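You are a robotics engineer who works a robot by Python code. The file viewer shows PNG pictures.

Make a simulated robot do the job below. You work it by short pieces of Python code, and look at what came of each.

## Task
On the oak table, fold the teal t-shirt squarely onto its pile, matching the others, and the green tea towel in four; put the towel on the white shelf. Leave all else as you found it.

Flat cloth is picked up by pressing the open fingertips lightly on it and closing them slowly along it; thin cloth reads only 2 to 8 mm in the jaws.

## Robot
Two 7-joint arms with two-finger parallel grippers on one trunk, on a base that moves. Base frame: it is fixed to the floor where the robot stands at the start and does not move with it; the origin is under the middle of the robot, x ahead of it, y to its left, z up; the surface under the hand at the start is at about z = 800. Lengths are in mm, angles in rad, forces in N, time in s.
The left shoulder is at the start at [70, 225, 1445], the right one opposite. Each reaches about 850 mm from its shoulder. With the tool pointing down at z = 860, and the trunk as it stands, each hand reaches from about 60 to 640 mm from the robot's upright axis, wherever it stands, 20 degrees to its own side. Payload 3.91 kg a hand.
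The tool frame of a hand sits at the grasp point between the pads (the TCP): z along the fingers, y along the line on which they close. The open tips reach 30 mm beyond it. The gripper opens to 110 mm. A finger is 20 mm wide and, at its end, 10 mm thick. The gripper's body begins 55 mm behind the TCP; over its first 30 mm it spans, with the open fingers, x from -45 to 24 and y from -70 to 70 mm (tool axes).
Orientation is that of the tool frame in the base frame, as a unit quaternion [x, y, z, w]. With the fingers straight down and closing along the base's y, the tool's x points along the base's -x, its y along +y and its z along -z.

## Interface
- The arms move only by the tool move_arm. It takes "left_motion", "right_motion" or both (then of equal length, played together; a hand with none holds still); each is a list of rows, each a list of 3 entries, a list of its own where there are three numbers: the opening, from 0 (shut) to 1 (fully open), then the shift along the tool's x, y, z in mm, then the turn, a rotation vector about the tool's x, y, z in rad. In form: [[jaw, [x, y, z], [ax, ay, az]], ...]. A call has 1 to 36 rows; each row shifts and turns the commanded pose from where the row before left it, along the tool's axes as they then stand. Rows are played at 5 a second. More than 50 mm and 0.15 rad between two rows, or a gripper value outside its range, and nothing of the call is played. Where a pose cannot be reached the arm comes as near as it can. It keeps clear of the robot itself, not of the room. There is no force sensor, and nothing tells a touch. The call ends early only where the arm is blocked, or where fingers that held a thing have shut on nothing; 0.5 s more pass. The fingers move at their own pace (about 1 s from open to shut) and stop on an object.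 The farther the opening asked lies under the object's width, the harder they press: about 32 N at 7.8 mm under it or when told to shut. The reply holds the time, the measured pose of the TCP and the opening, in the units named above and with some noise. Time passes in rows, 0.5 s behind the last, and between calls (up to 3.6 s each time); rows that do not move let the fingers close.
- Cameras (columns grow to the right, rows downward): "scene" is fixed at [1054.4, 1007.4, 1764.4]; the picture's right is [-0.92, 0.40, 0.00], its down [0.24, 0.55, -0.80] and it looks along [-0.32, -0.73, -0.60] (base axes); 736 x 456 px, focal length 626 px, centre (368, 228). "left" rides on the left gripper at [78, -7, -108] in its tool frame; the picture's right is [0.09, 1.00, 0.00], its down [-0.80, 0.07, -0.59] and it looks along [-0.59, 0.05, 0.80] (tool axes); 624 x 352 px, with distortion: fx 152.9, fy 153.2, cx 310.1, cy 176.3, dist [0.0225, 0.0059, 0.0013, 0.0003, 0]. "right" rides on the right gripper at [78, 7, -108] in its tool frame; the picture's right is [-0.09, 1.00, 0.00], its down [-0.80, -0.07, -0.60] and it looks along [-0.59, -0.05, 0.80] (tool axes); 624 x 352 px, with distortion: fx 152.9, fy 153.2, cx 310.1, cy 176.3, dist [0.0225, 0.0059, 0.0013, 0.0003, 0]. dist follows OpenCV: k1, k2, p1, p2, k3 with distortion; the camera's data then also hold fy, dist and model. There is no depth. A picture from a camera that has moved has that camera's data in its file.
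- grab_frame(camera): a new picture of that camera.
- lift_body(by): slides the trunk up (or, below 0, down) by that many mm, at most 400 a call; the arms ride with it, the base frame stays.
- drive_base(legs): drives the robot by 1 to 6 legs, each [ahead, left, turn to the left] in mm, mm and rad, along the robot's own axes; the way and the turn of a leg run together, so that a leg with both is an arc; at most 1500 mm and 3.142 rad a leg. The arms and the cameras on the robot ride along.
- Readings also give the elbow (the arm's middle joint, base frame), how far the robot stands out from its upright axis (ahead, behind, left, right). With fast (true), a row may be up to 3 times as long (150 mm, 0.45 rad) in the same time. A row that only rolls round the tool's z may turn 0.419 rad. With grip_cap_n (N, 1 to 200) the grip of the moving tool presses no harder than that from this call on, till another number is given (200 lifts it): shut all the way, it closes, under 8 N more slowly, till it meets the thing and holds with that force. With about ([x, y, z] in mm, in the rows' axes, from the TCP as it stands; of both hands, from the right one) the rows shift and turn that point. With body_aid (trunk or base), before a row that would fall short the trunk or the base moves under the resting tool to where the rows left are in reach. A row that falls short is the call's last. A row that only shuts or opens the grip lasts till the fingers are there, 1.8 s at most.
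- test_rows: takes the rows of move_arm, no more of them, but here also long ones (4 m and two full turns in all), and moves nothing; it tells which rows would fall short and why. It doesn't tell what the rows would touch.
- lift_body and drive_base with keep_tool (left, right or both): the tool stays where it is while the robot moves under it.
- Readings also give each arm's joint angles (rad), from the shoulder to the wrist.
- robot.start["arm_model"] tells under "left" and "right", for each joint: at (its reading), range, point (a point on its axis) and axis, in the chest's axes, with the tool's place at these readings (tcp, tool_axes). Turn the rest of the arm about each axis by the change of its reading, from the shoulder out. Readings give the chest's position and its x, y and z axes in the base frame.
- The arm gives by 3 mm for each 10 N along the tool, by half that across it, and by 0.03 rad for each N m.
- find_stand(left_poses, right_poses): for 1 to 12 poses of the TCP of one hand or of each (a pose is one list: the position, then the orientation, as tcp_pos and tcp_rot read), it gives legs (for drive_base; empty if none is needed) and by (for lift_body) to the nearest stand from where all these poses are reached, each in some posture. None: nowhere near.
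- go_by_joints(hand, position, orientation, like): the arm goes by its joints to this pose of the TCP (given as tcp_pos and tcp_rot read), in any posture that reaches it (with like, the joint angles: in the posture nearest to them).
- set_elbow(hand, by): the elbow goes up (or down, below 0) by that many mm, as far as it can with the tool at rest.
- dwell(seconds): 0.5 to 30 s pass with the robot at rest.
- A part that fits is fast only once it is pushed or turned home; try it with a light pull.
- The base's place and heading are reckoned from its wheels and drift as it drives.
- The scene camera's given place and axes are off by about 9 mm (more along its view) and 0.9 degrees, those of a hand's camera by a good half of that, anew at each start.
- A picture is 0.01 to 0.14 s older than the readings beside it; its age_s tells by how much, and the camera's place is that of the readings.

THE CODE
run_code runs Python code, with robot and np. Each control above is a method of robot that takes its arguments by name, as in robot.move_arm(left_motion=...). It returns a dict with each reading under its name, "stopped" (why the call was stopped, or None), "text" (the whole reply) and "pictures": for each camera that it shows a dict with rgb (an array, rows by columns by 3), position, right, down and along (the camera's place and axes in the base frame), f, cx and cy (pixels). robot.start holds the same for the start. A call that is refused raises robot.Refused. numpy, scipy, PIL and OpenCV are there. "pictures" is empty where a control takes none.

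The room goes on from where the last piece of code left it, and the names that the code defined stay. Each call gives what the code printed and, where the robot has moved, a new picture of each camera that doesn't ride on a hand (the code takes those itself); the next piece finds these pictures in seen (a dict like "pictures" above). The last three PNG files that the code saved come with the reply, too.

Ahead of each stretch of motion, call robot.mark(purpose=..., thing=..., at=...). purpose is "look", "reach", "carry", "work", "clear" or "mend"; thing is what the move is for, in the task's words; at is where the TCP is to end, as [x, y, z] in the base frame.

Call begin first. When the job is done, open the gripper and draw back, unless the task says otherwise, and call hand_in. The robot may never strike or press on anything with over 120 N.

Request:
begin()

```text
The code runs in /workdir/runs/start0.
time_s: 0.0
left_tcp_pos: [254.2, 173.1, 1040.1]
left_tcp_rot: [0.0, 1.0, 0.0, -0.001]
left_opening: 110.0
left_joint angles: [-0.642, 0.187, -0.234, 2.386, 0.031, -1.721, 0.267]
left_elbow: [-92.0, 276.0, 1197.0]
right_tcp_pos: [439.8, -56.0, 973.3]
right_tcp_rot: [0.0, 1.0, 0.0, -0.001]
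right_opening: 110.0
right_joint angles: [0.075, -0.03, -0.44, 1.592, 0.045, -1.672, 0.396]
right_elbow: [111.0, -207.0, 1148.0]
trunk travel left (down, up): [-940.0, 0.0]
robot x, y, heading: [-0.4, 1.2, 0.0]
stands out: [490.0, 260.0, 340.0, 280.0]
chest position: [2.8, 0.8, 1444.8]
chest axes: [[1.0, 0.0, -0.0019], [0.0, 1.0, -0.0005], [0.0019, 0.0005, 1.0]]
at 0 s; pictures: scene
```

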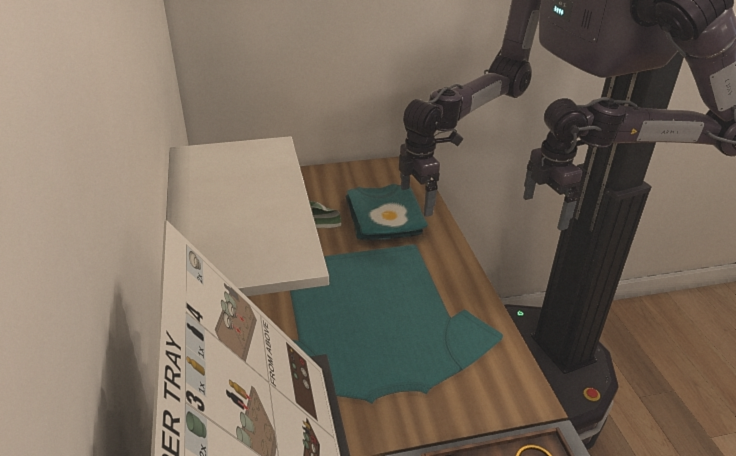

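```python
from PIL import Image
import json
print(robot.start.keys())
print(robot.start['text'])
print(robot.start['arm_model'])
def save(p,name,s=1):
    im=Image.fromarray(p['rgb'])
    if s!=1: im=im.resize((int(im.width*s),int(im.height*s)),Image.LANCZOS)
    im.save(name)
P={}
for c in ['scene','left','right']:
    r=robot.grab_frame(camera=c)
    p=r['pictures'][c]; P[c]=p
    print(c,{k:v for k,v in p.items() if k!='rgb'})
    save(p,c+'.png',2)
```

```text
dict_keys(['stopped', 'text', 'time_s', 'left_tcp_pos', 'left_tcp_rot', 'left_opening', 'left_joint angles', 'left_elbow', 'right_tcp_pos', 'right_tcp_rot', 'right_opening', 'right_joint angles', 'right_elbow', 'trunk travel left (down, up)', 'robot x, y, heading', 'stands out', 'chest position', 'chest axes', 'pictures', 'arm_model'])
time_s: 0.0
left_tcp_pos: [254.2, 173.1, 1040.1]
left_tcp_rot: [0.0, 1.0, 0.0, -0.001]
left_opening: 110.0
left_joint angles: [-0.642, 0.187, -0.234, 2.386, 0.031, -1.721, 0.267]
left_elbow: [-92.0, 276.0, 1197.0]
right_tcp_pos: [439.8, -56.0, 973.3]
right_tcp_rot: [0.0, 1.0, 0.0, -0.001]
right_opening: 110.0
right_joint angles: [0.075, -0.03, -0.44, 1.592, 0.045, -1.672, 0.396]
right_elbow: [111.0, -207.0, 1148.0]
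trunk travel left (down, up): [-940.0, 0.0]
robot x, y, heading: [-0.4, 1.2, 0.0]
stands out: [490.0, 260.0, 340.0, 280.0]
chest position: [2.8, 0.8, 1444.8]
chest axes: [[1.0, 0.0, -0.0019], [0.0, 1.0, -0.0005], [0.0019, 0.0005, 1.0]]
{'left': {'at': [-0.64228, 0.1864, -0.23475, 2.38656, 0.03159, -1.72124, 0.26669], 'range': [[-1.15192, 2.96706], [-0.40143, 2.56563], [-2.56563, 2.56563], [0.03491, 2.51327], [-1.46608, 1.46608], [-2.00713, 2.00713], [-3.00197, 3.00197]], 'point': [[67.2, 154.2, 0.4], [67.2, 224.2, 0.4], [14.4, 241.0, -70.5], [-93.8, 275.4, -248.3], [178.3, 191.5, -224.8], [249.8, 171.9, -213.4], [249.9, 171.9, -268.4]], 'axis': [[0.0, -1.0, -0.0005], [0.8019, 0.0003, -0.5975], [0.5871, -0.1857, 0.7879], [-0.2941, -0.9557, -0.0061], [-0.1468, 0.0389, 0.9884], [-0.2642, -0.9645, -0.0013], [-0.0023, -0.0007, 1.0]], 'slides': [False, False, False, False, False, False, False], 'tcp': [250.2, 172.0, -403.4], 'tool_axes': [[-1.0, 0.0006, -0.0023], [0.0006, 1.0, 0.0007], [0.0023, 0.0007, -1.0]]}, 'right': {'at': [0.07575, -0.03054, -0.44, 1.59104, 0.04468, -1.67168, 0.39602], 'range': [[-1.15192, 2.96706], [-0.40143, 2.56563], [-2.56563, 2.56563], [0.03491, 2.51327], [-1.46608, 1.46608], [-2.00713, 2.00713], [-3.00197, 3.00197]], 'point': [[67.2, -155.8, 0.2], [67.2, -225.8, 0.2], [74.2, -223.0, -89.5], [108.5, -207.9, -297.1], [366.7, -86.0, -287.5], [435.5, -57.2, -279.7], [435.7, -57.2, -334.7]], 'axis': [[0.0, -1.0, -0.0005], [-0.997, 0.0, -0.0776], [0.0775, 0.031, -0.9965], [0.4269, -0.9043, 0.0051], [0.0958, 0.0396, -0.9946], [0.3863, -0.9224, 0.0005], [0.0029, 0.0007, -1.0]], 'slides': [False, False, False, False, False, False, False], 'tcp': [436.1, -57.1, -469.7], 'tool_axes': [[-1.0, -0.0005, -0.0029], [-0.0005, 1.0, 0.0007], [0.0029, 0.0007, -1.0]]}}
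scene {'position': array([1054.4, 1007.4, 1764.4]), 'right': array([-0.9152,  0.4031,  0.    ]), 'down': array([ 0.2423,  0.5501, -0.7991]), 'along': array([-0.3221, -0.7314, -0.6011]), 'f': 626.4, 'cx': 368.0, 'cy': 228.0, 'age_s': 0.076}
left {'position': array([ 176.2,  167.1, 1148.8]), 'right': array([-8.730e-02,  9.962e-01,  5.000e-04]), 'down': array([0.8009, 0.0698, 0.5947]), 'along': array([ 0.5923,  0.0524, -0.804 ]), 'f': 152.9, 'cx': 310.1, 'cy': 176.3, 'fy': 153.2, 'dist': array([0.0225, 0.0059, 0.0013, 0.0003, 0.    ]), 'model': 'radial', 'age_s': 0.024}
right {'position': array([ 362.2,  -48.6, 1082. ]), 'right': array([8.760e-02, 9.962e-01, 7.000e-04]), 'down': array([ 0.8008, -0.0708,  0.5948]), 'along': array([ 0.5926, -0.0516, -0.8039]), 'f': 152.9, 'cx': 310.1, 'cy': 176.3, 'fy': 153.2, 'dist': array([0.0225, 0.0059, 0.0013, 0.0003, 0.    ]), 'model': 'radial', 'age_s': 0.019}
at 0 s; pictures: scene.png, left.png, right.png
```

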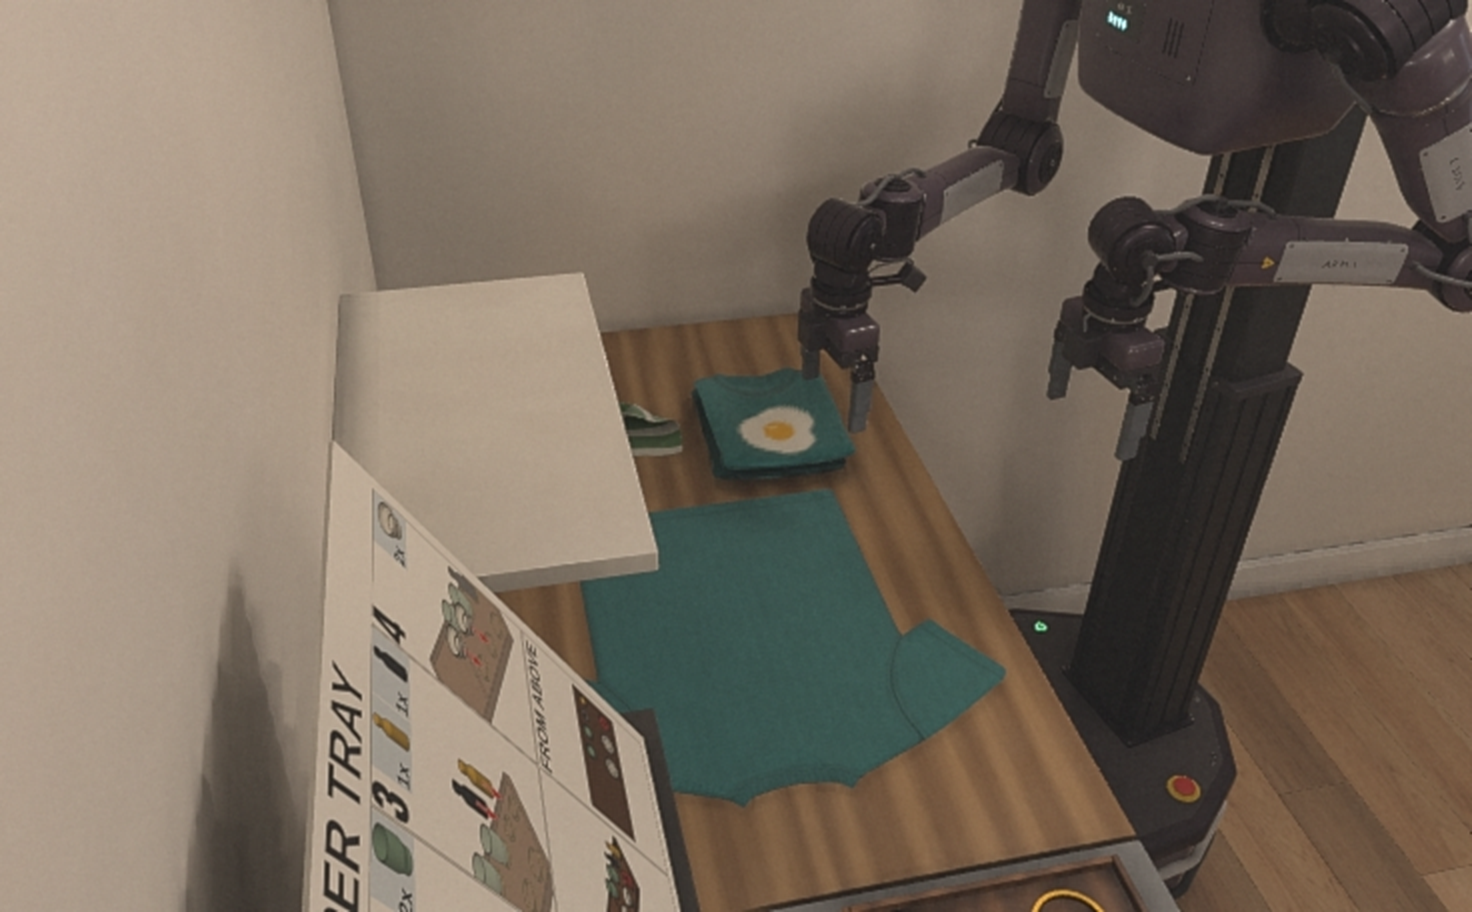

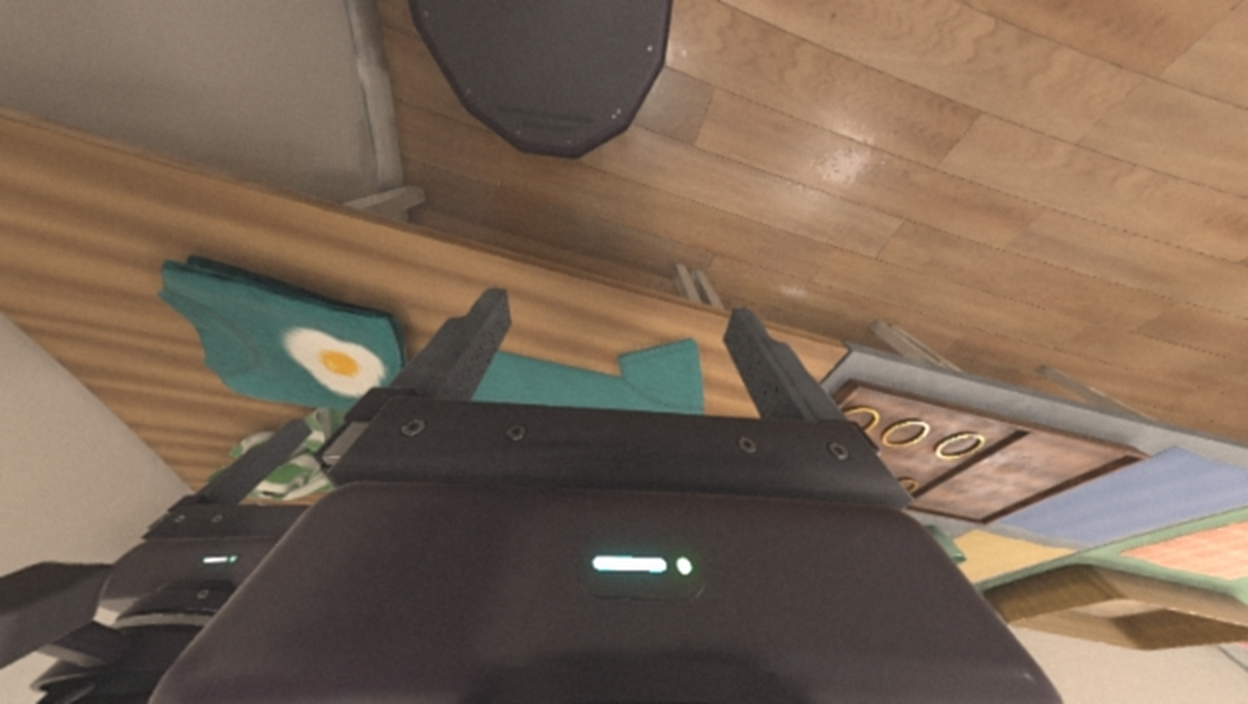

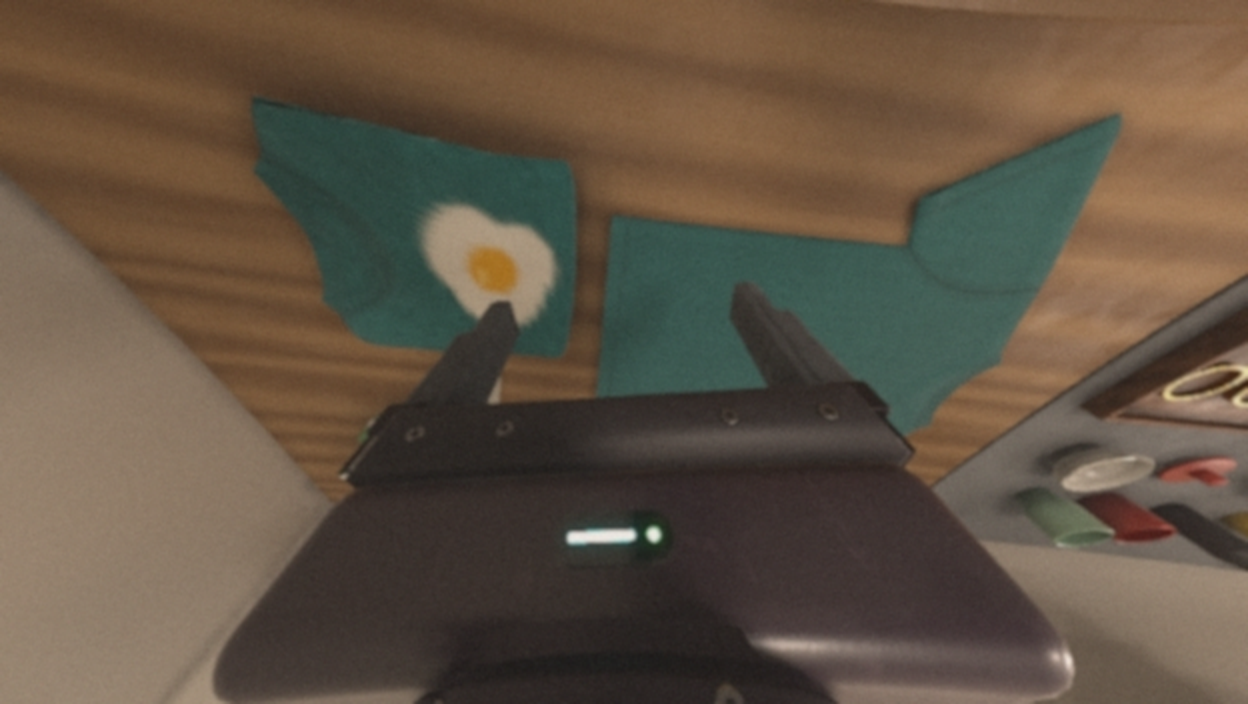

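```python
import cv2
from scipy.spatial.transform import Rotation as Rot
from PIL import ImageDraw
def proj(p,X):
    X=np.asarray(X,float); d=X-p['position']
    z=d@p['along']; x=d@p['right']/z; y=d@p['down']/z
    if 'dist' in p:
        k1,k2,p1,p2,k3=p['dist']; r2=x*x+y*y
        f=1+k1*r2+k2*r2**2+k3*r2**3
        x,y=x*f+2*p1*x*y+p2*(r2+2*x*x), y*f+p1*(r2+2*y*y)+2*p2*x*y
    u=p['f']*x+p['cx']; v=p.get('fy',p['f'])*y+p['cy']
    u=np.where(z>1,u,-1e4)
    return np.stack([u,v],-1)
def ray(p,u,v):
    if 'dist' in p:
        K=np.array([[p['f'],0,p['cx']],[0,p['fy'],p['cy']],[0,0,1]])
        x,y=cv2.undistortPointsIter(np.array([[[u,v]]],float),K,np.array(p['dist']),None,None,(3,100,1e-9))[0,0]
    else: x=(u-p['cx'])/p['f']; y=(v-p['cy'])/p['f']
    d=p['along']+x*p['right']+y*p['down']; return d/np.linalg.norm(d)
def hit(p,u,v,z=800):
    d=ray(p,u,v); return p['position']+d*(z-p['position'][2])/d[2]
def tri(*obs):
    A=np.zeros((3,3));b=np.zeros(3)
    for p,u,v in obs:
        d=ray(p,u,v); M=np.eye(3)-np.outer(d,d); A+=M; b+=M@p['position']
    X=np.linalg.solve(A,b)
    return X,[np.round(proj(p,X)-[u,v],1) for p,u,v in obs]
def ortho(p,name,z=800,xr=(150,1050),yr=(-650,750),s=1.0,grid=100,pts=()):
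    # up = +x, left = +y
    xs=np.arange(xr[1],xr[0],-1/s); ys=np.arange(yr[1],yr[0],-1/s)
    Y,X=np.meshgrid(ys,xs)
    uv=proj(p,np.stack([X,Y,np.full_like(X,z)],-1)).astype(np.float32)
    im=cv2.remap(p['rgb'],uv[...,0],uv[...,1],cv2.INTER_CUBIC)
    im=Image.fromarray(im); d=ImageDraw.Draw(im,'RGBA')
    if grid:
        for x in range(int(np.ceil(xr[0]/grid))*grid,int(xr[1]),grid):
            v=(xr[1]-x)*s; d.line([(0,v),(im.width,v)],fill=(255,255,255,70)); d.text((2,v),str(x),fill=(255,255,0))
        for y in range(int(np.ceil(yr[0]/grid))*grid,int(yr[1]),grid):
            u=(yr[1]-y)*s; d.line([(u,0),(u,im.height)],fill=(255,255,255,70)); d.text((u+2,2),str(y),fill=(255,255,0))
    for q in pts:
        u=(yr[1]-q[1])*s; v=(xr[1]-q[0])*s; d.ellipse([u-3,v-3,u+3,v+3],outline=(255,0,0))
    if name: im.save(name)
    return im
for c in P: ortho(P[c],'o_'+c+'.png')
```

```text
at 0 s; pictures: o_scene.png, o_left.png, o_right.png
```

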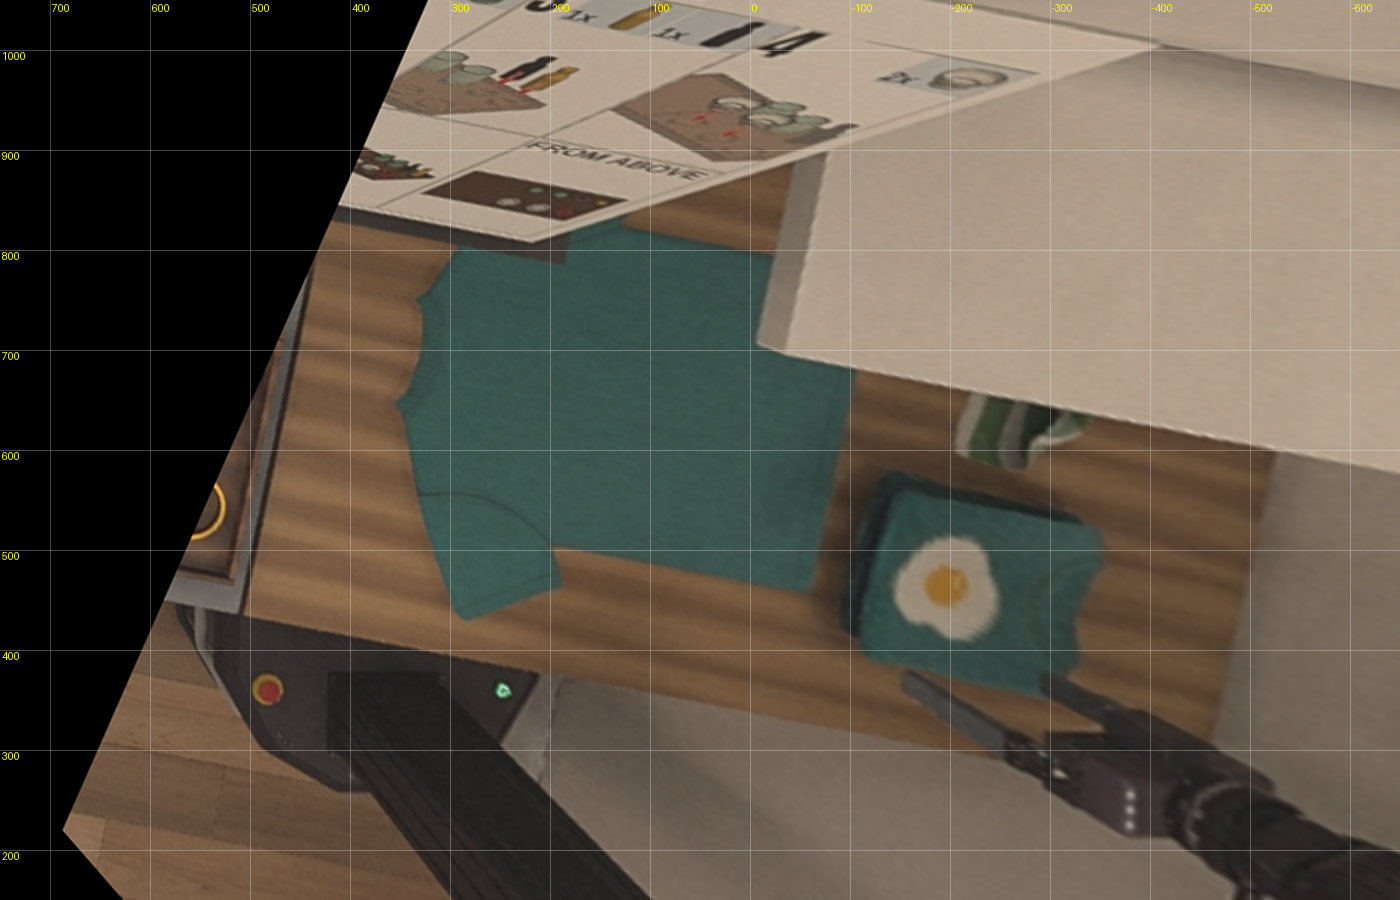

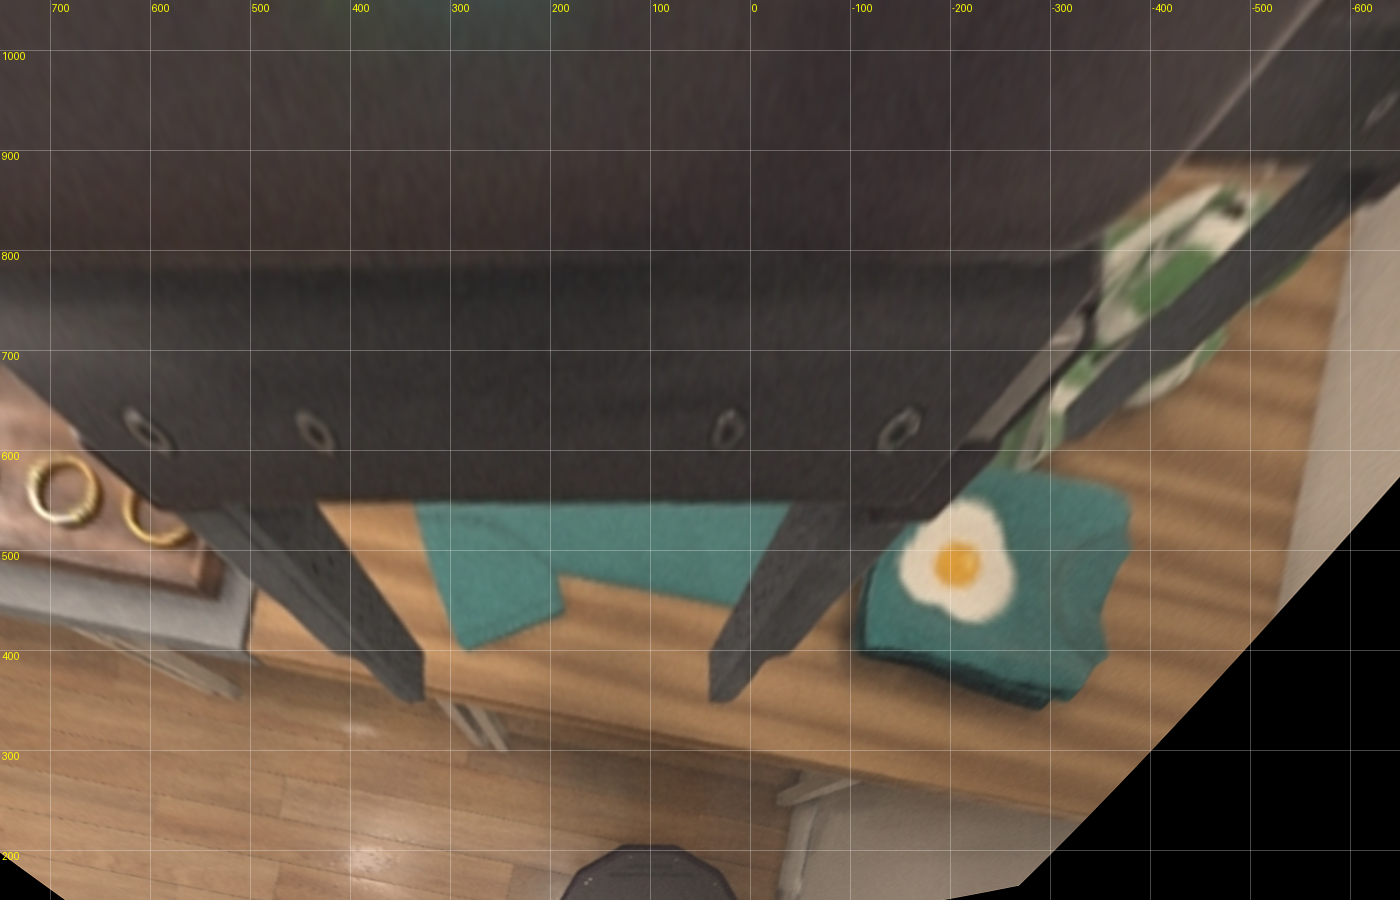

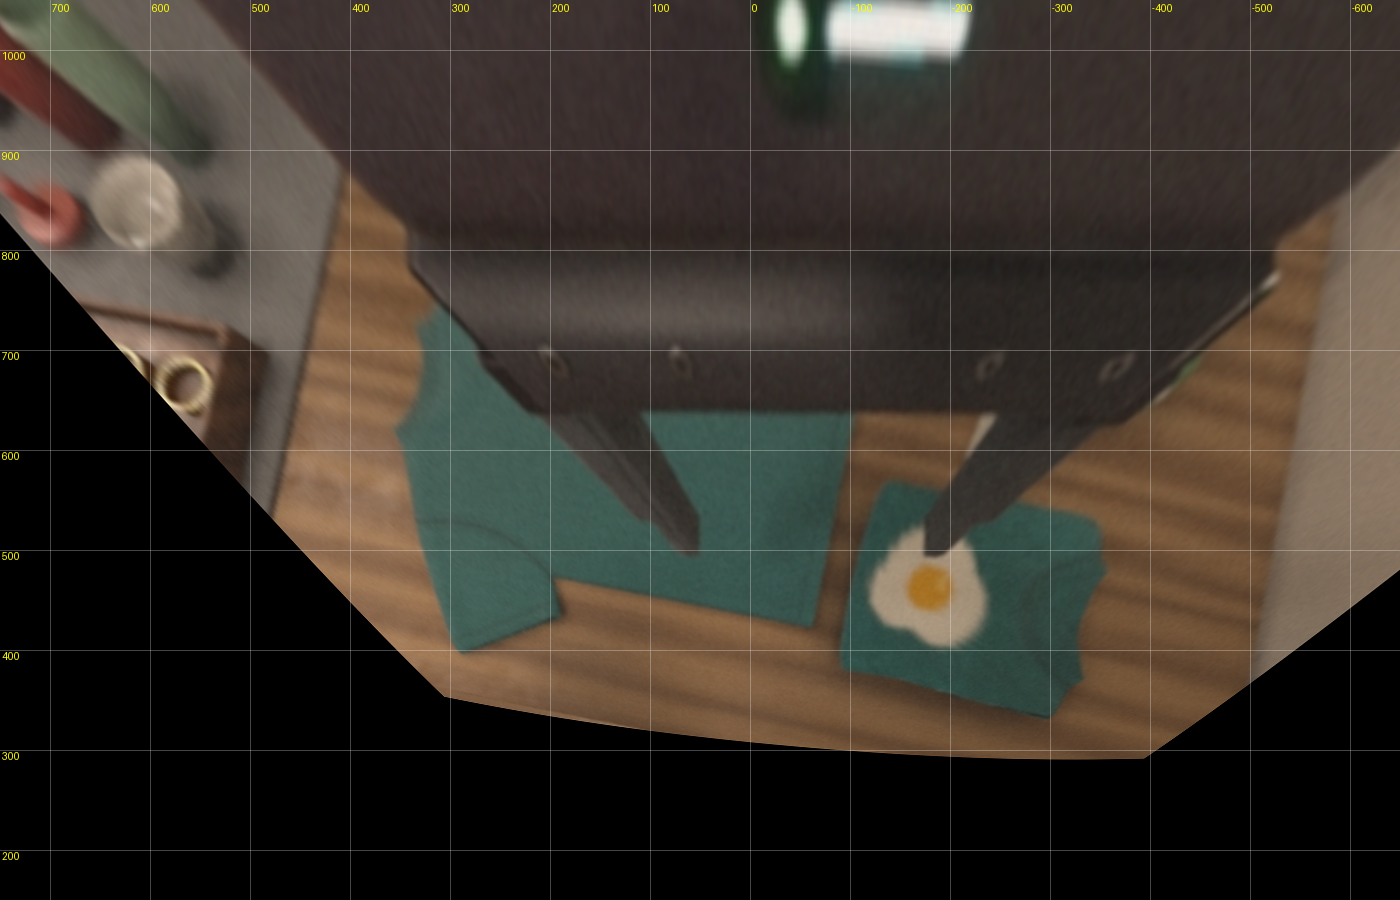

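```python
def grab(c,n=6):
    ps=[robot.grab_frame(camera=c)['pictures'][c] for i in range(n)]
    p=dict(ps[-1]); p['rgb']=np.clip(np.mean([q['rgb'].astype(float) for q in ps],0)+.5,0,255).astype(np.uint8)
    for k in ['position','right','down','along']: p[k]=np.mean([q[k] for q in ps],0)
    return p
def crop(p,name,box,s=5,step=10,gain=1.0,pts=()):
    a=np.clip(p['rgb'].astype(float)*gain,0,255).astype(np.uint8)
    im=Image.fromarray(a).crop(box); im=im.resize((im.width*s,im.height*s),Image.BICUBIC)
    d=ImageDraw.Draw(im,'RGBA')
    if step:
        for u in range((box[0]//step+1)*step,box[2],step):
            x=(u-box[0]+.5)*s; d.line([(x,0),(x,6)],fill=(255,255,0,255)); 
            if u%(2*step)==0: d.text((x+2,6),str(u),fill=(255,255,0)); d.line([(x,0),(x,im.height)],fill=(255,255,255,35))
        for v in range((box[1]//step+1)*step,box[3],step):
            y=(v-box[1]+.5)*s; d.line([(0,y),(6,y)],fill=(255,255,0,255)); 
            if v%(2*step)==0: d.text((7,y),str(v),fill=(255,255,0)); d.line([(0,y),(im.width,y)],fill=(255,255,255,35))
    for q in pts:
        x=(q[0]-box[0]+.5)*s;y=(q[1]-box[1]+.5)*s; d.ellipse([x-3,y-3,x+3,y+3],outline=(255,0,0))
    im.save(name)
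P0={c:grab(c,8) for c in ['scene','left','right']}
print(robot.grab_frame(camera='scene')['text'])
tips=[]
for h in ['left','right']:
    t=np.array(robot.start[h+'_tcp_pos'])
    for s in (-1,1): tips.append(t+[0,s*60,-30])
uv=proj(P0['scene'],np.array(tips)); print(uv)
crop(P0['scene'],'a.png',(280,120,600,280),5,gain=1.5,pts=uv)
crop(P0['scene'],'b.png',(260,230,600,456),4,gain=1.5)
crop(P0['left'],'c.png',(0,80,460,280),3,gain=1.2)
```

```text
taken
[[538.61205552 189.88053574]
 [574.05261035 219.62998924]
 [413.3865892  182.14996739]
 [437.43836918 208.33589444]]
at 0 s; pictures: a.png, b.png, c.png
```

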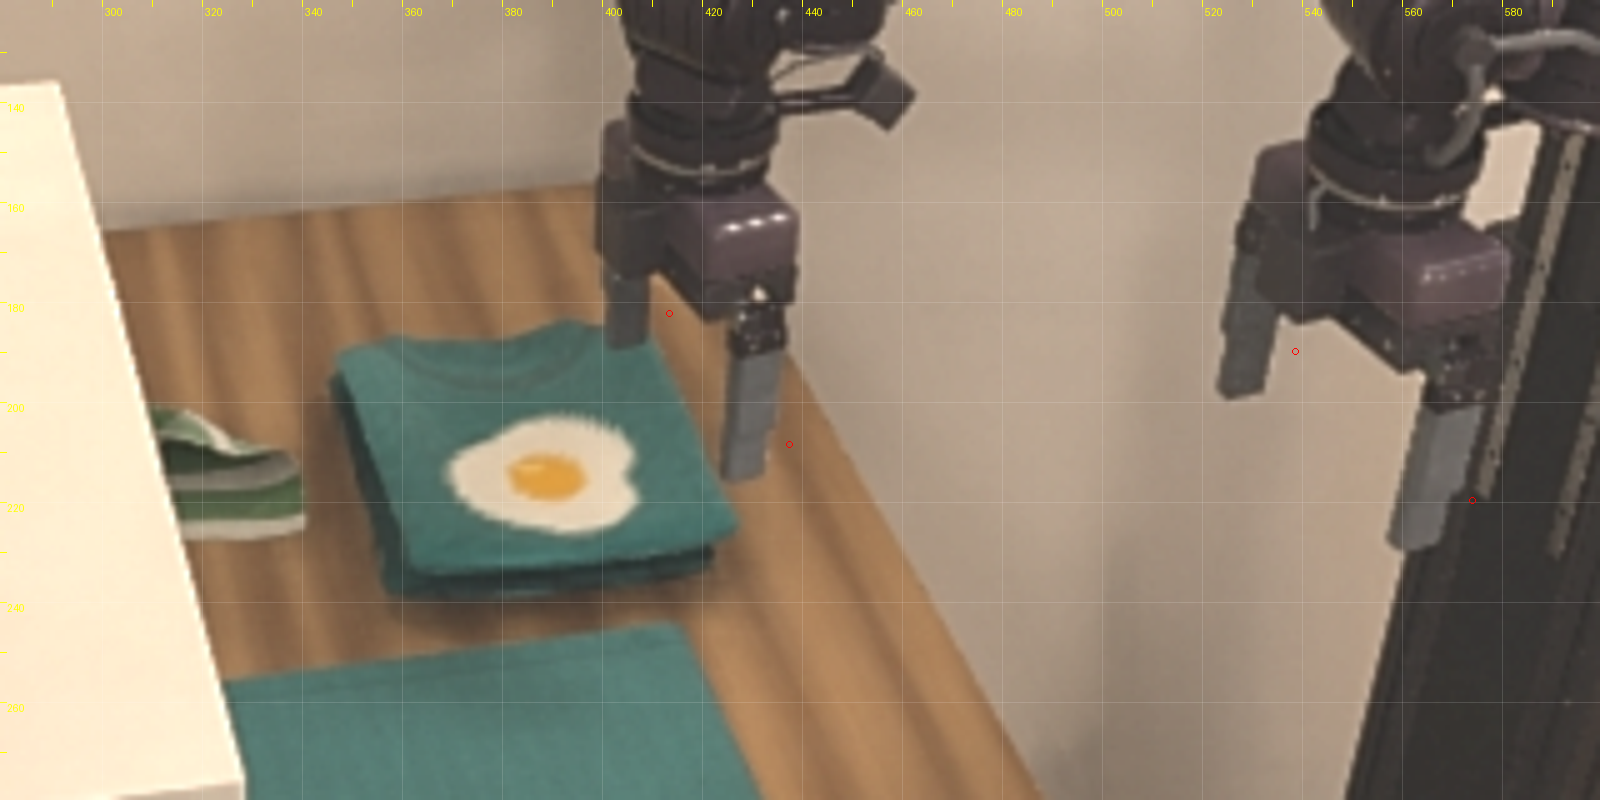

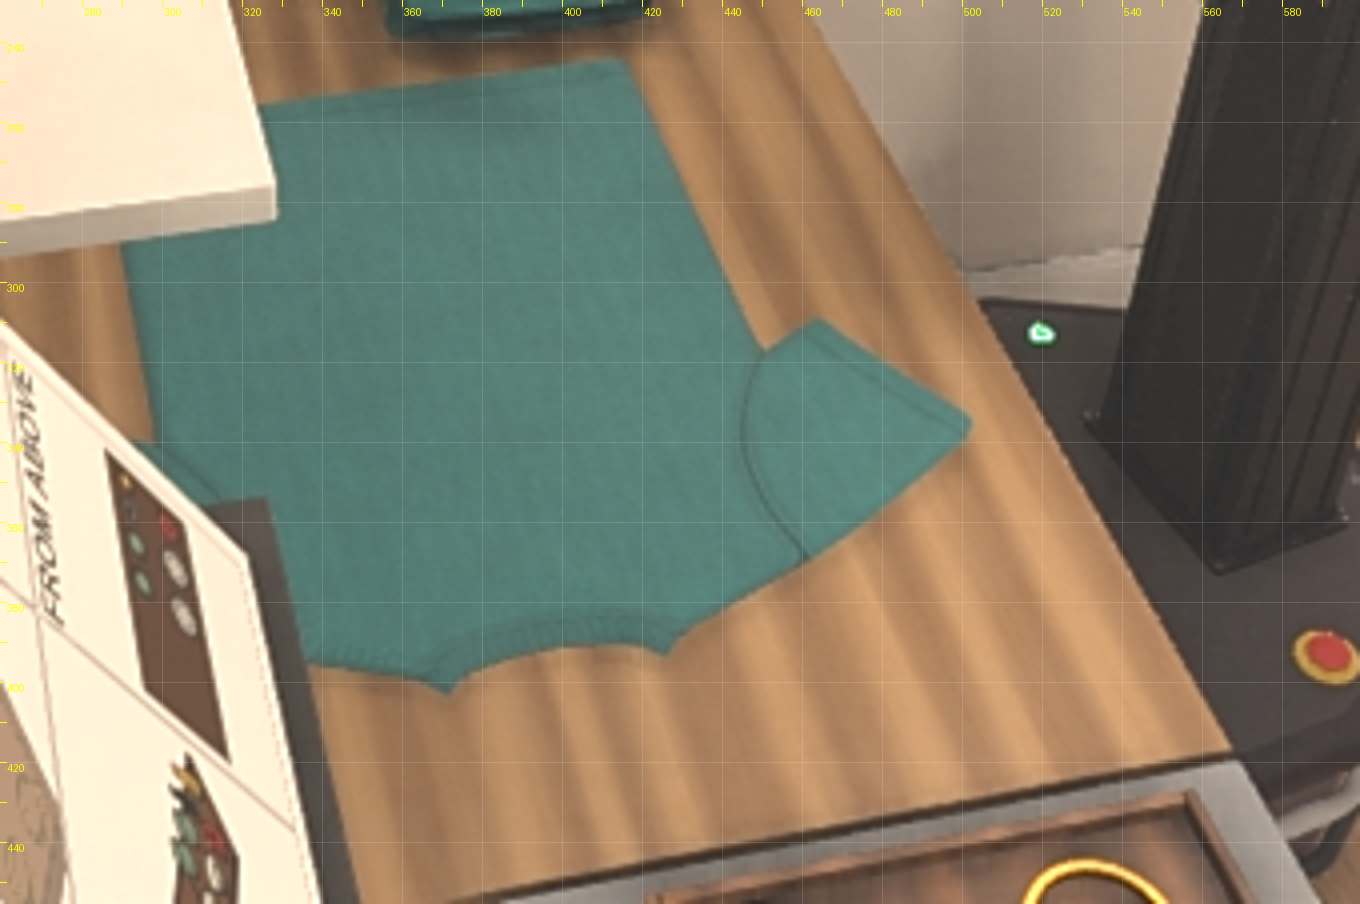

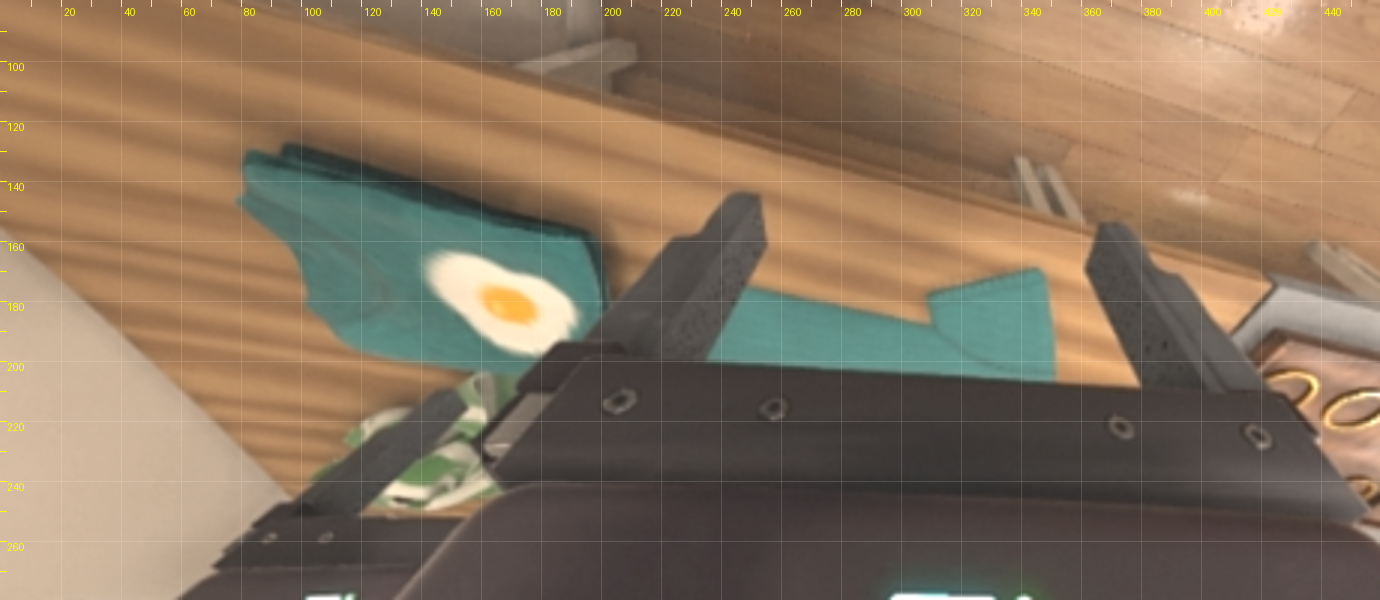

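```python
def tipc(h,st=robot.start):
    t=np.array(st[h+'_tcp_pos']); R=Rot.from_quat(st[h+'_tcp_rot']).as_matrix(); o=st[h+'_opening']/2
    return np.array([t+R@[x,s*y,30] for s in(-1,1) for x in (-10,10) for y in (o,o+10)])
crop(P0['right'],'a.png',(110,35,400,215),5,gain=1.5,pts=proj(P0['right'],tipc('right')))
crop(P0['right'],'b.png',(340,35,624,260),5,gain=1.5,pts=proj(P0['right'],tipc('right')))
crop(P0['left'],'c.png',(200,120,440,230),6,gain=1.3,pts=proj(P0['left'],tipc('left')))
print(proj(P0['right'],tipc('right')),proj(P0['left'],tipc('left')))
```

```text
[[259.89560486 168.95814735]
 [250.86104839 169.63307575]
 [254.26003412 152.51294414]
 [244.5304007  153.27578269]
 [362.50101303 161.26166663]
 [372.26804115 160.52591749]
 [364.92427873 143.55784219]
 [375.50222169 142.67473468]] [[256.26702683 161.5567284 ]
 [246.50696593 160.83266683]
 [253.72957041 143.89381678]
 [243.15959198 143.02347276]
 [358.82311471 169.13235404]
 [367.85537553 169.79689719]
 [364.33239649 152.71695099]
 [374.05839529 153.46864437]]
at 0 s; pictures: a.png, b.png, c.png
```

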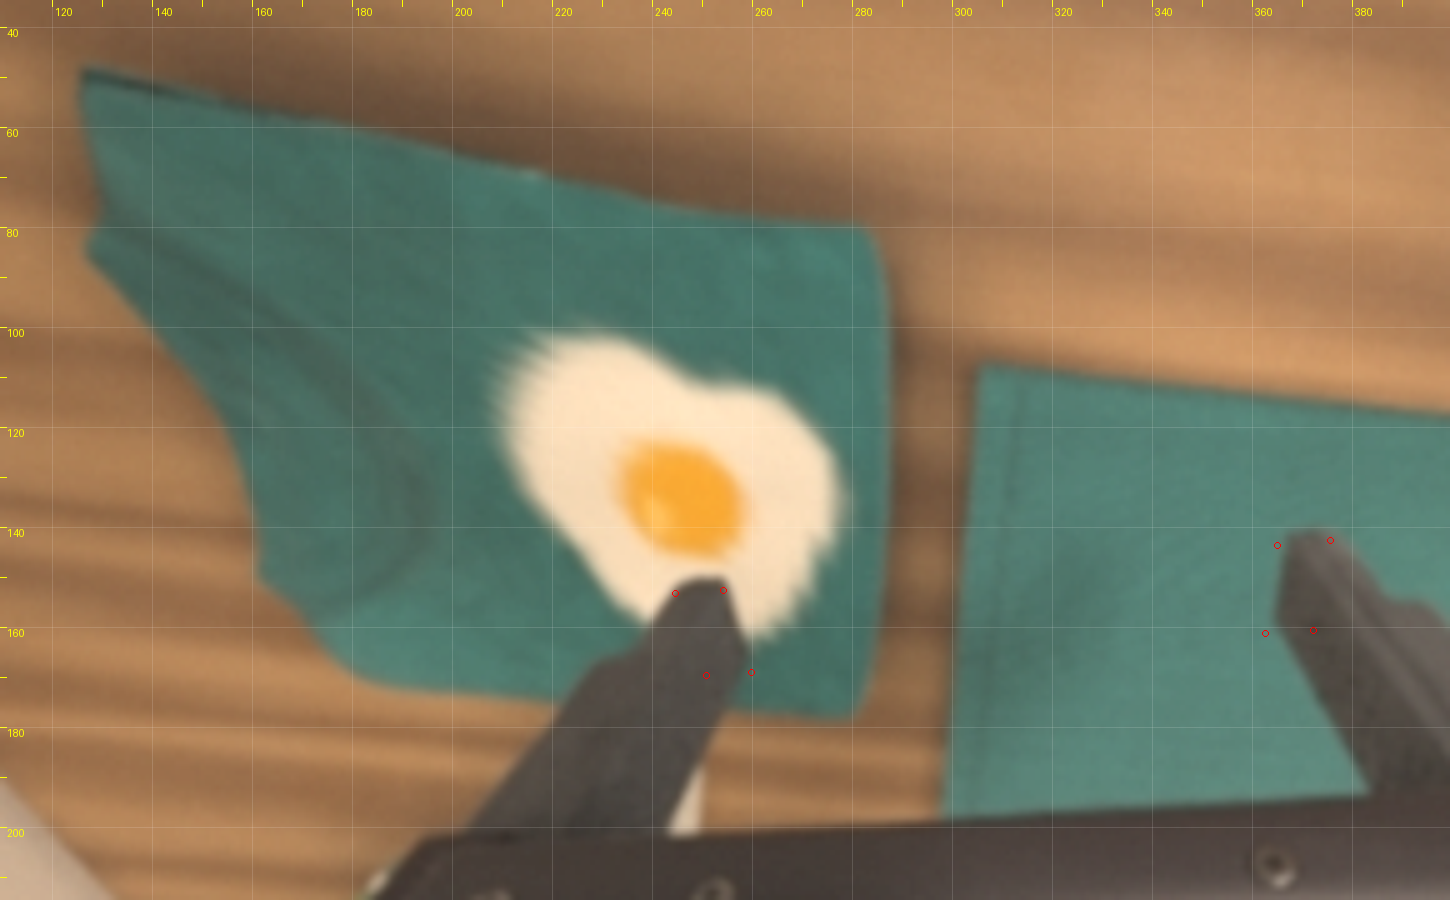

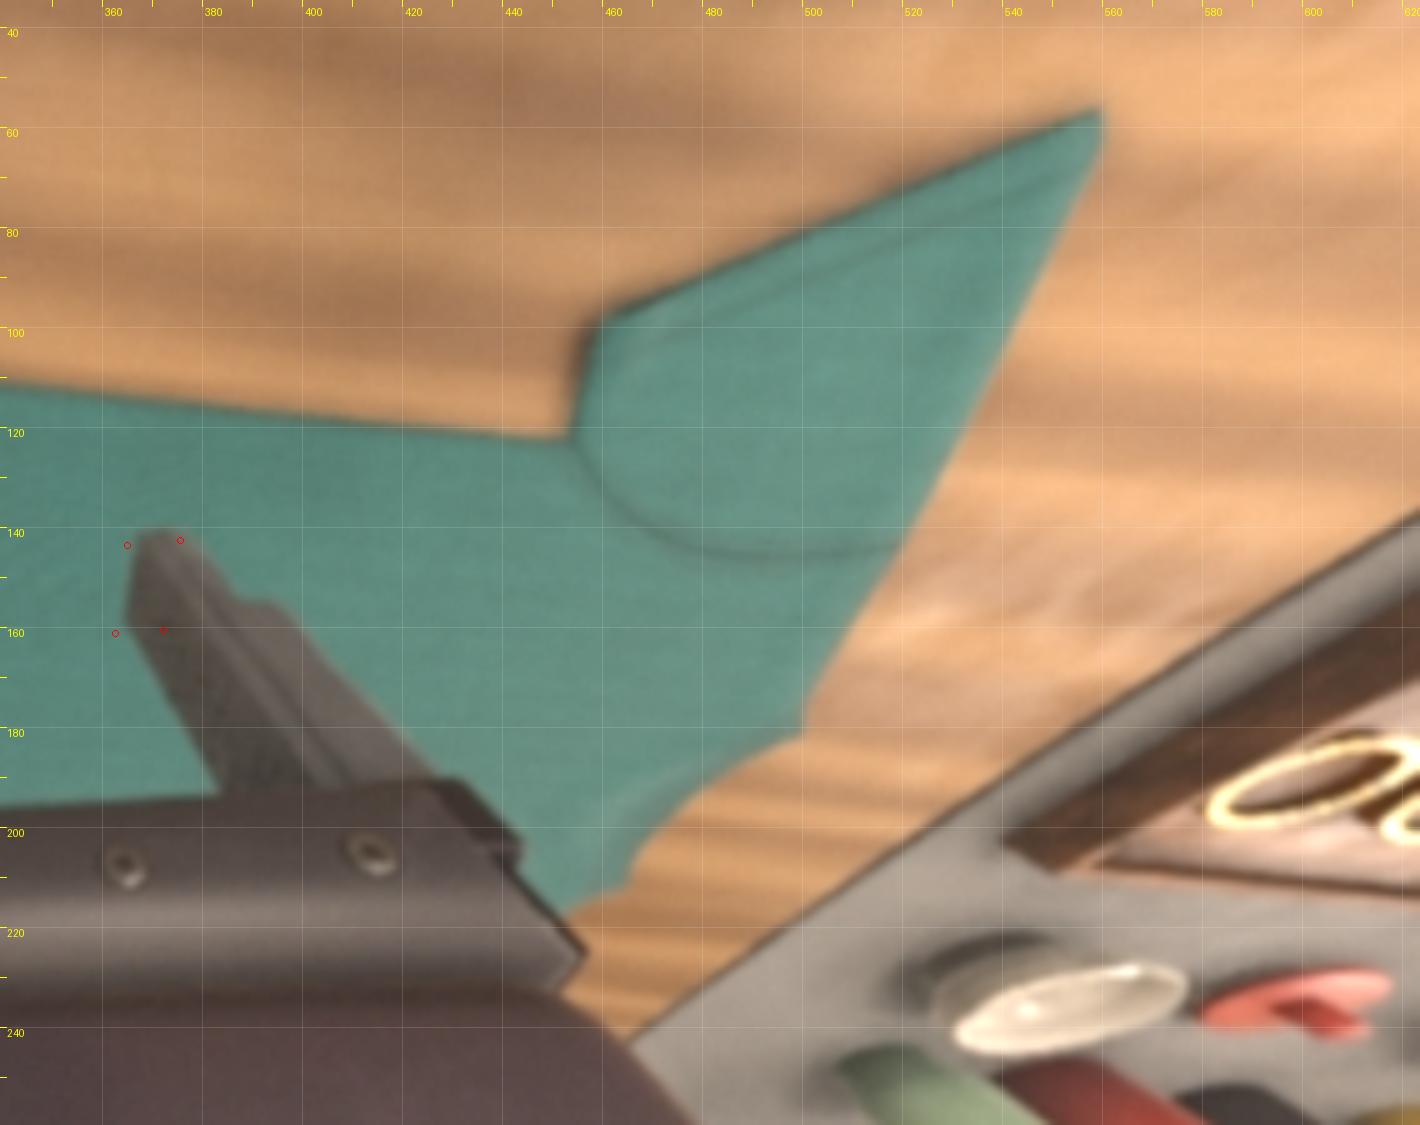

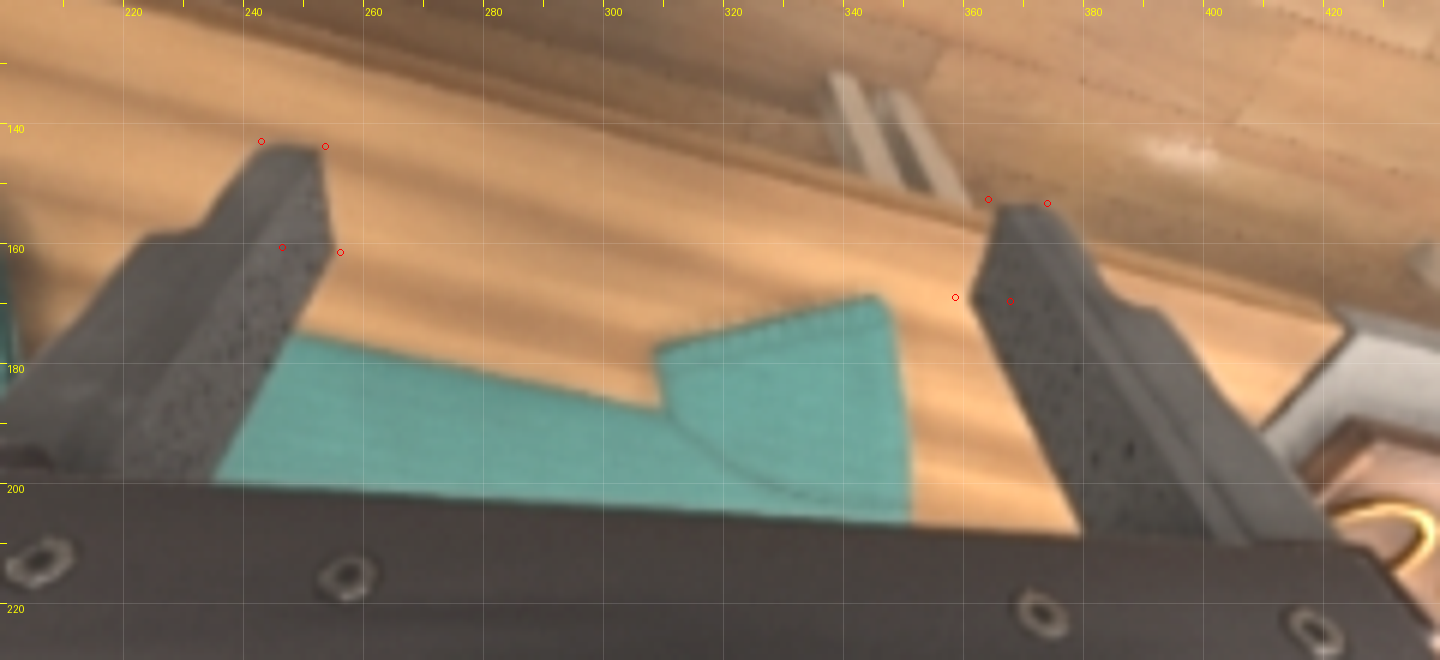

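```python
from scipy.optimize import least_squares
def fix(p,x):
    q=dict(p); A=np.stack([p['right'],p['down'],p['along']],1)
    q['position']=p['position']+A@x[:3]; B=A@Rot.from_rotvec(x[3:]).as_matrix()
    q['right'],q['down'],q['along']=B.T; return q
RAW={'s0':('scene',P0['scene']),'l0':('left',P0['left']),'r0':('right',P0['right'])}
OBS={'slv_out':dict(s0=(502.5,335.5),l0=(346.5,168.5),r0=(560.5,56)),
'slv_in':dict(s0=(463.8,308.6),l0=(308.3,177.3),r0=(458.5,98.5)),
'pit':dict(s0=(450.3,317),l0=(310.2,187.8),r0=(453.5,122.3)),
'hem':dict(s0=(415.3,243.7),r0=(305.5,107.3)),
'col_n':dict(s0=(426.3,393.5),r0=(500.3,181.8)),
'col_f':dict(s0=(371.5,403.3),r0=(465,211.8)),
'seam':dict(s0=(461.5,369.5),r0=(520,143.5),l0=(351.3,204.5)),
'yolk':dict(s0=(389,215),l0=(169.3,181.3),r0=(245.7,134.3)),
'tcorner':dict(s0=(567.5,417),l0=(423.5,174.5)),
'pcol_n':dict(s0=(393,183.5),l0=(78,146.3),r0=(126.3,84.5)),
'pcol_f':dict(s0=(358,186.5),l0=(101,180),r0=(161.5,150.5))}
FLAT=['slv_out','slv_in','pit','hem','col_n','col_f','seam']
tl=np.array(robot.start['left_tcp_pos']);tr=np.array(robot.start['right_tcp_pos'])
KN=[('s0',tr+[0,-56,-30],(405,189.2)),('s0',tr+[0,65,-30],(428.3,215.6)),('s0',tl+[0,-56,-30],(528,198.8)),('s0',tl+[0,65,-30],(562.8,229.3))]
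for k,t,uvs in [('l0',tl,[(252.7,144.3),(255.2,161.5),(365.8,153.3),(361.2,169.5)]),('r0',tr,[(254.5,150),(259.5,166),(366.8,141.5),(364.3,158.5)])]:
    for d,uv in zip([(-10,-56),(10,-56),(-10,56),(10,56)],uvs): KN.append((k,t+[d[0],d[1],-30],uv))
CN=['scene','left','right']
def bundle(verbose=True):
    names=list(OBS)
    X0=[tri(*[(RAW[k][1],*uv) for k,uv in OBS[n].items()])[0] for n in names]
    def res(v):
        C={c:v[6*i:6*i+6]*[1,1,1,.01,.01,.01] for i,c in enumerate(CN)}
        cams={k:fix(p,C[c]) for k,(c,p) in RAW.items()}
        X=v[19:].reshape(-1,3); r=[]
        for n,x in zip(names,X):
            for k,uv in OBS[n].items(): r+=list((proj(cams[k],x)-uv)/0.7)
            if n in FLAT: r.append((x[2]-v[18])/0.7)
        for k,x,uv in KN: r+=list((proj(cams[k],x)-uv)/0.7)
        r+=list(v[:6]/[6,6,9,.9,.9,.9])+list(v[6:12]/[3,3,4,.5,.5,.5])+list(v[12:18]/[3,3,4,.5,.5,.5])
        return np.array(r)
    s=least_squares(res,np.r_[np.zeros(18),803,np.ravel(X0)],loss='soft_l1')
    v=s.x; C={c:v[6*i:6*i+6]*[1,1,1,.01,.01,.01] for i,c in enumerate(CN)}
    cov=np.linalg.inv(s.jac.T@s.jac)
    if verbose:
        print('rms',np.sqrt(np.mean(s.fun**2)),'z',v[18],np.sqrt(cov[18,18])); print(v[:18].reshape(3,6).round(2))
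        for n,x in zip(names,v[19:].reshape(-1,3)): print(n,x.round(1),[ (k,(proj(fix(RAW[k][1],C[RAW[k][0]]),x)-uv).round(1)) for k,uv in OBS[n].items()])
    return C,dict(zip(names,v[19:].reshape(-1,3)))
np.set_printoptions(suppress=True,precision=3,linewidth=160)
CAL,PT=bundle()
F0={c:fix(P0[c],CAL[c]) for c in CN}
for c in CN: ortho(F0[c],'o_'+c+'.png',z=803)
```

```text
rms 0.5225776162337878 z 803.3987179675523 1.5292929751660918
[[  1.49  -4.44 -12.11   0.57   1.44  -1.1 ]
 [ -1.37  -0.64   1.38  -0.14   0.55  -0.07]
 [ -1.2    1.95  -0.62  -0.46   0.19  -0.23]]
slv_out [397.8 287.1 803.4] [('s0', array([ 0.8, -0.2])), ('l0', array([0.2, 0.6])), ('r0', array([-0.2, -0. ]))]
slv_in [434.9 185.2 803.5] [('s0', array([-0.4,  0.5])), ('l0', array([-0.2,  0.1])), ('r0', array([ 0. , -0.3]))]
pit [473.9 195.6 803.5] [('s0', array([0.2, 0. ])), ('l0', array([0.2, 0.3])), ('r0', array([-0.2, -0.1]))]
hem [425.  -63.3 803.5] [('s0', array([0.3, 0.7])), ('r0', array([-0.3,  0.1]))]
col_n [622.  357.1 803.4] [('s0', array([-0.4, -0.1])), ('r0', array([ 0.2, -0.3]))]
col_f [727.1 336.5 803.2] [('s0', array([ 0.1, -0.2])), ('r0', array([0.1, 0.6]))]
seam [528.6 332.7 803.4] [('s0', array([-0.2, -0. ])), ('r0', array([0.2, 0.2])), ('l0', array([-0.1, -0.7]))]
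yolk [ 451.9 -165.2  835.3] [('s0', array([-0. , -0.2])), ('l0', array([-0.1, -0.5])), ('r0', array([0.2, 0.2]))]
tcorner [400.8 506.3 797.2] [('s0', array([0., 0.])), ('l0', array([-0.,  0.]))]
pcol_n [ 372.8 -303.3  831.8] [('s0', array([ 0.1, -0.4])), ('l0', array([-0. , -0.2])), ('r0', array([0.1, 0.1]))]
pcol_f [ 470.2 -326.4  830.4] [('s0', array([-0.2,  0.1])), ('l0', array([0.4, 1.2])), ('r0', array([-0.4, -0.5]))]
at 0 s; pictures: o_scene.png, o_left.png, o_right.png
```

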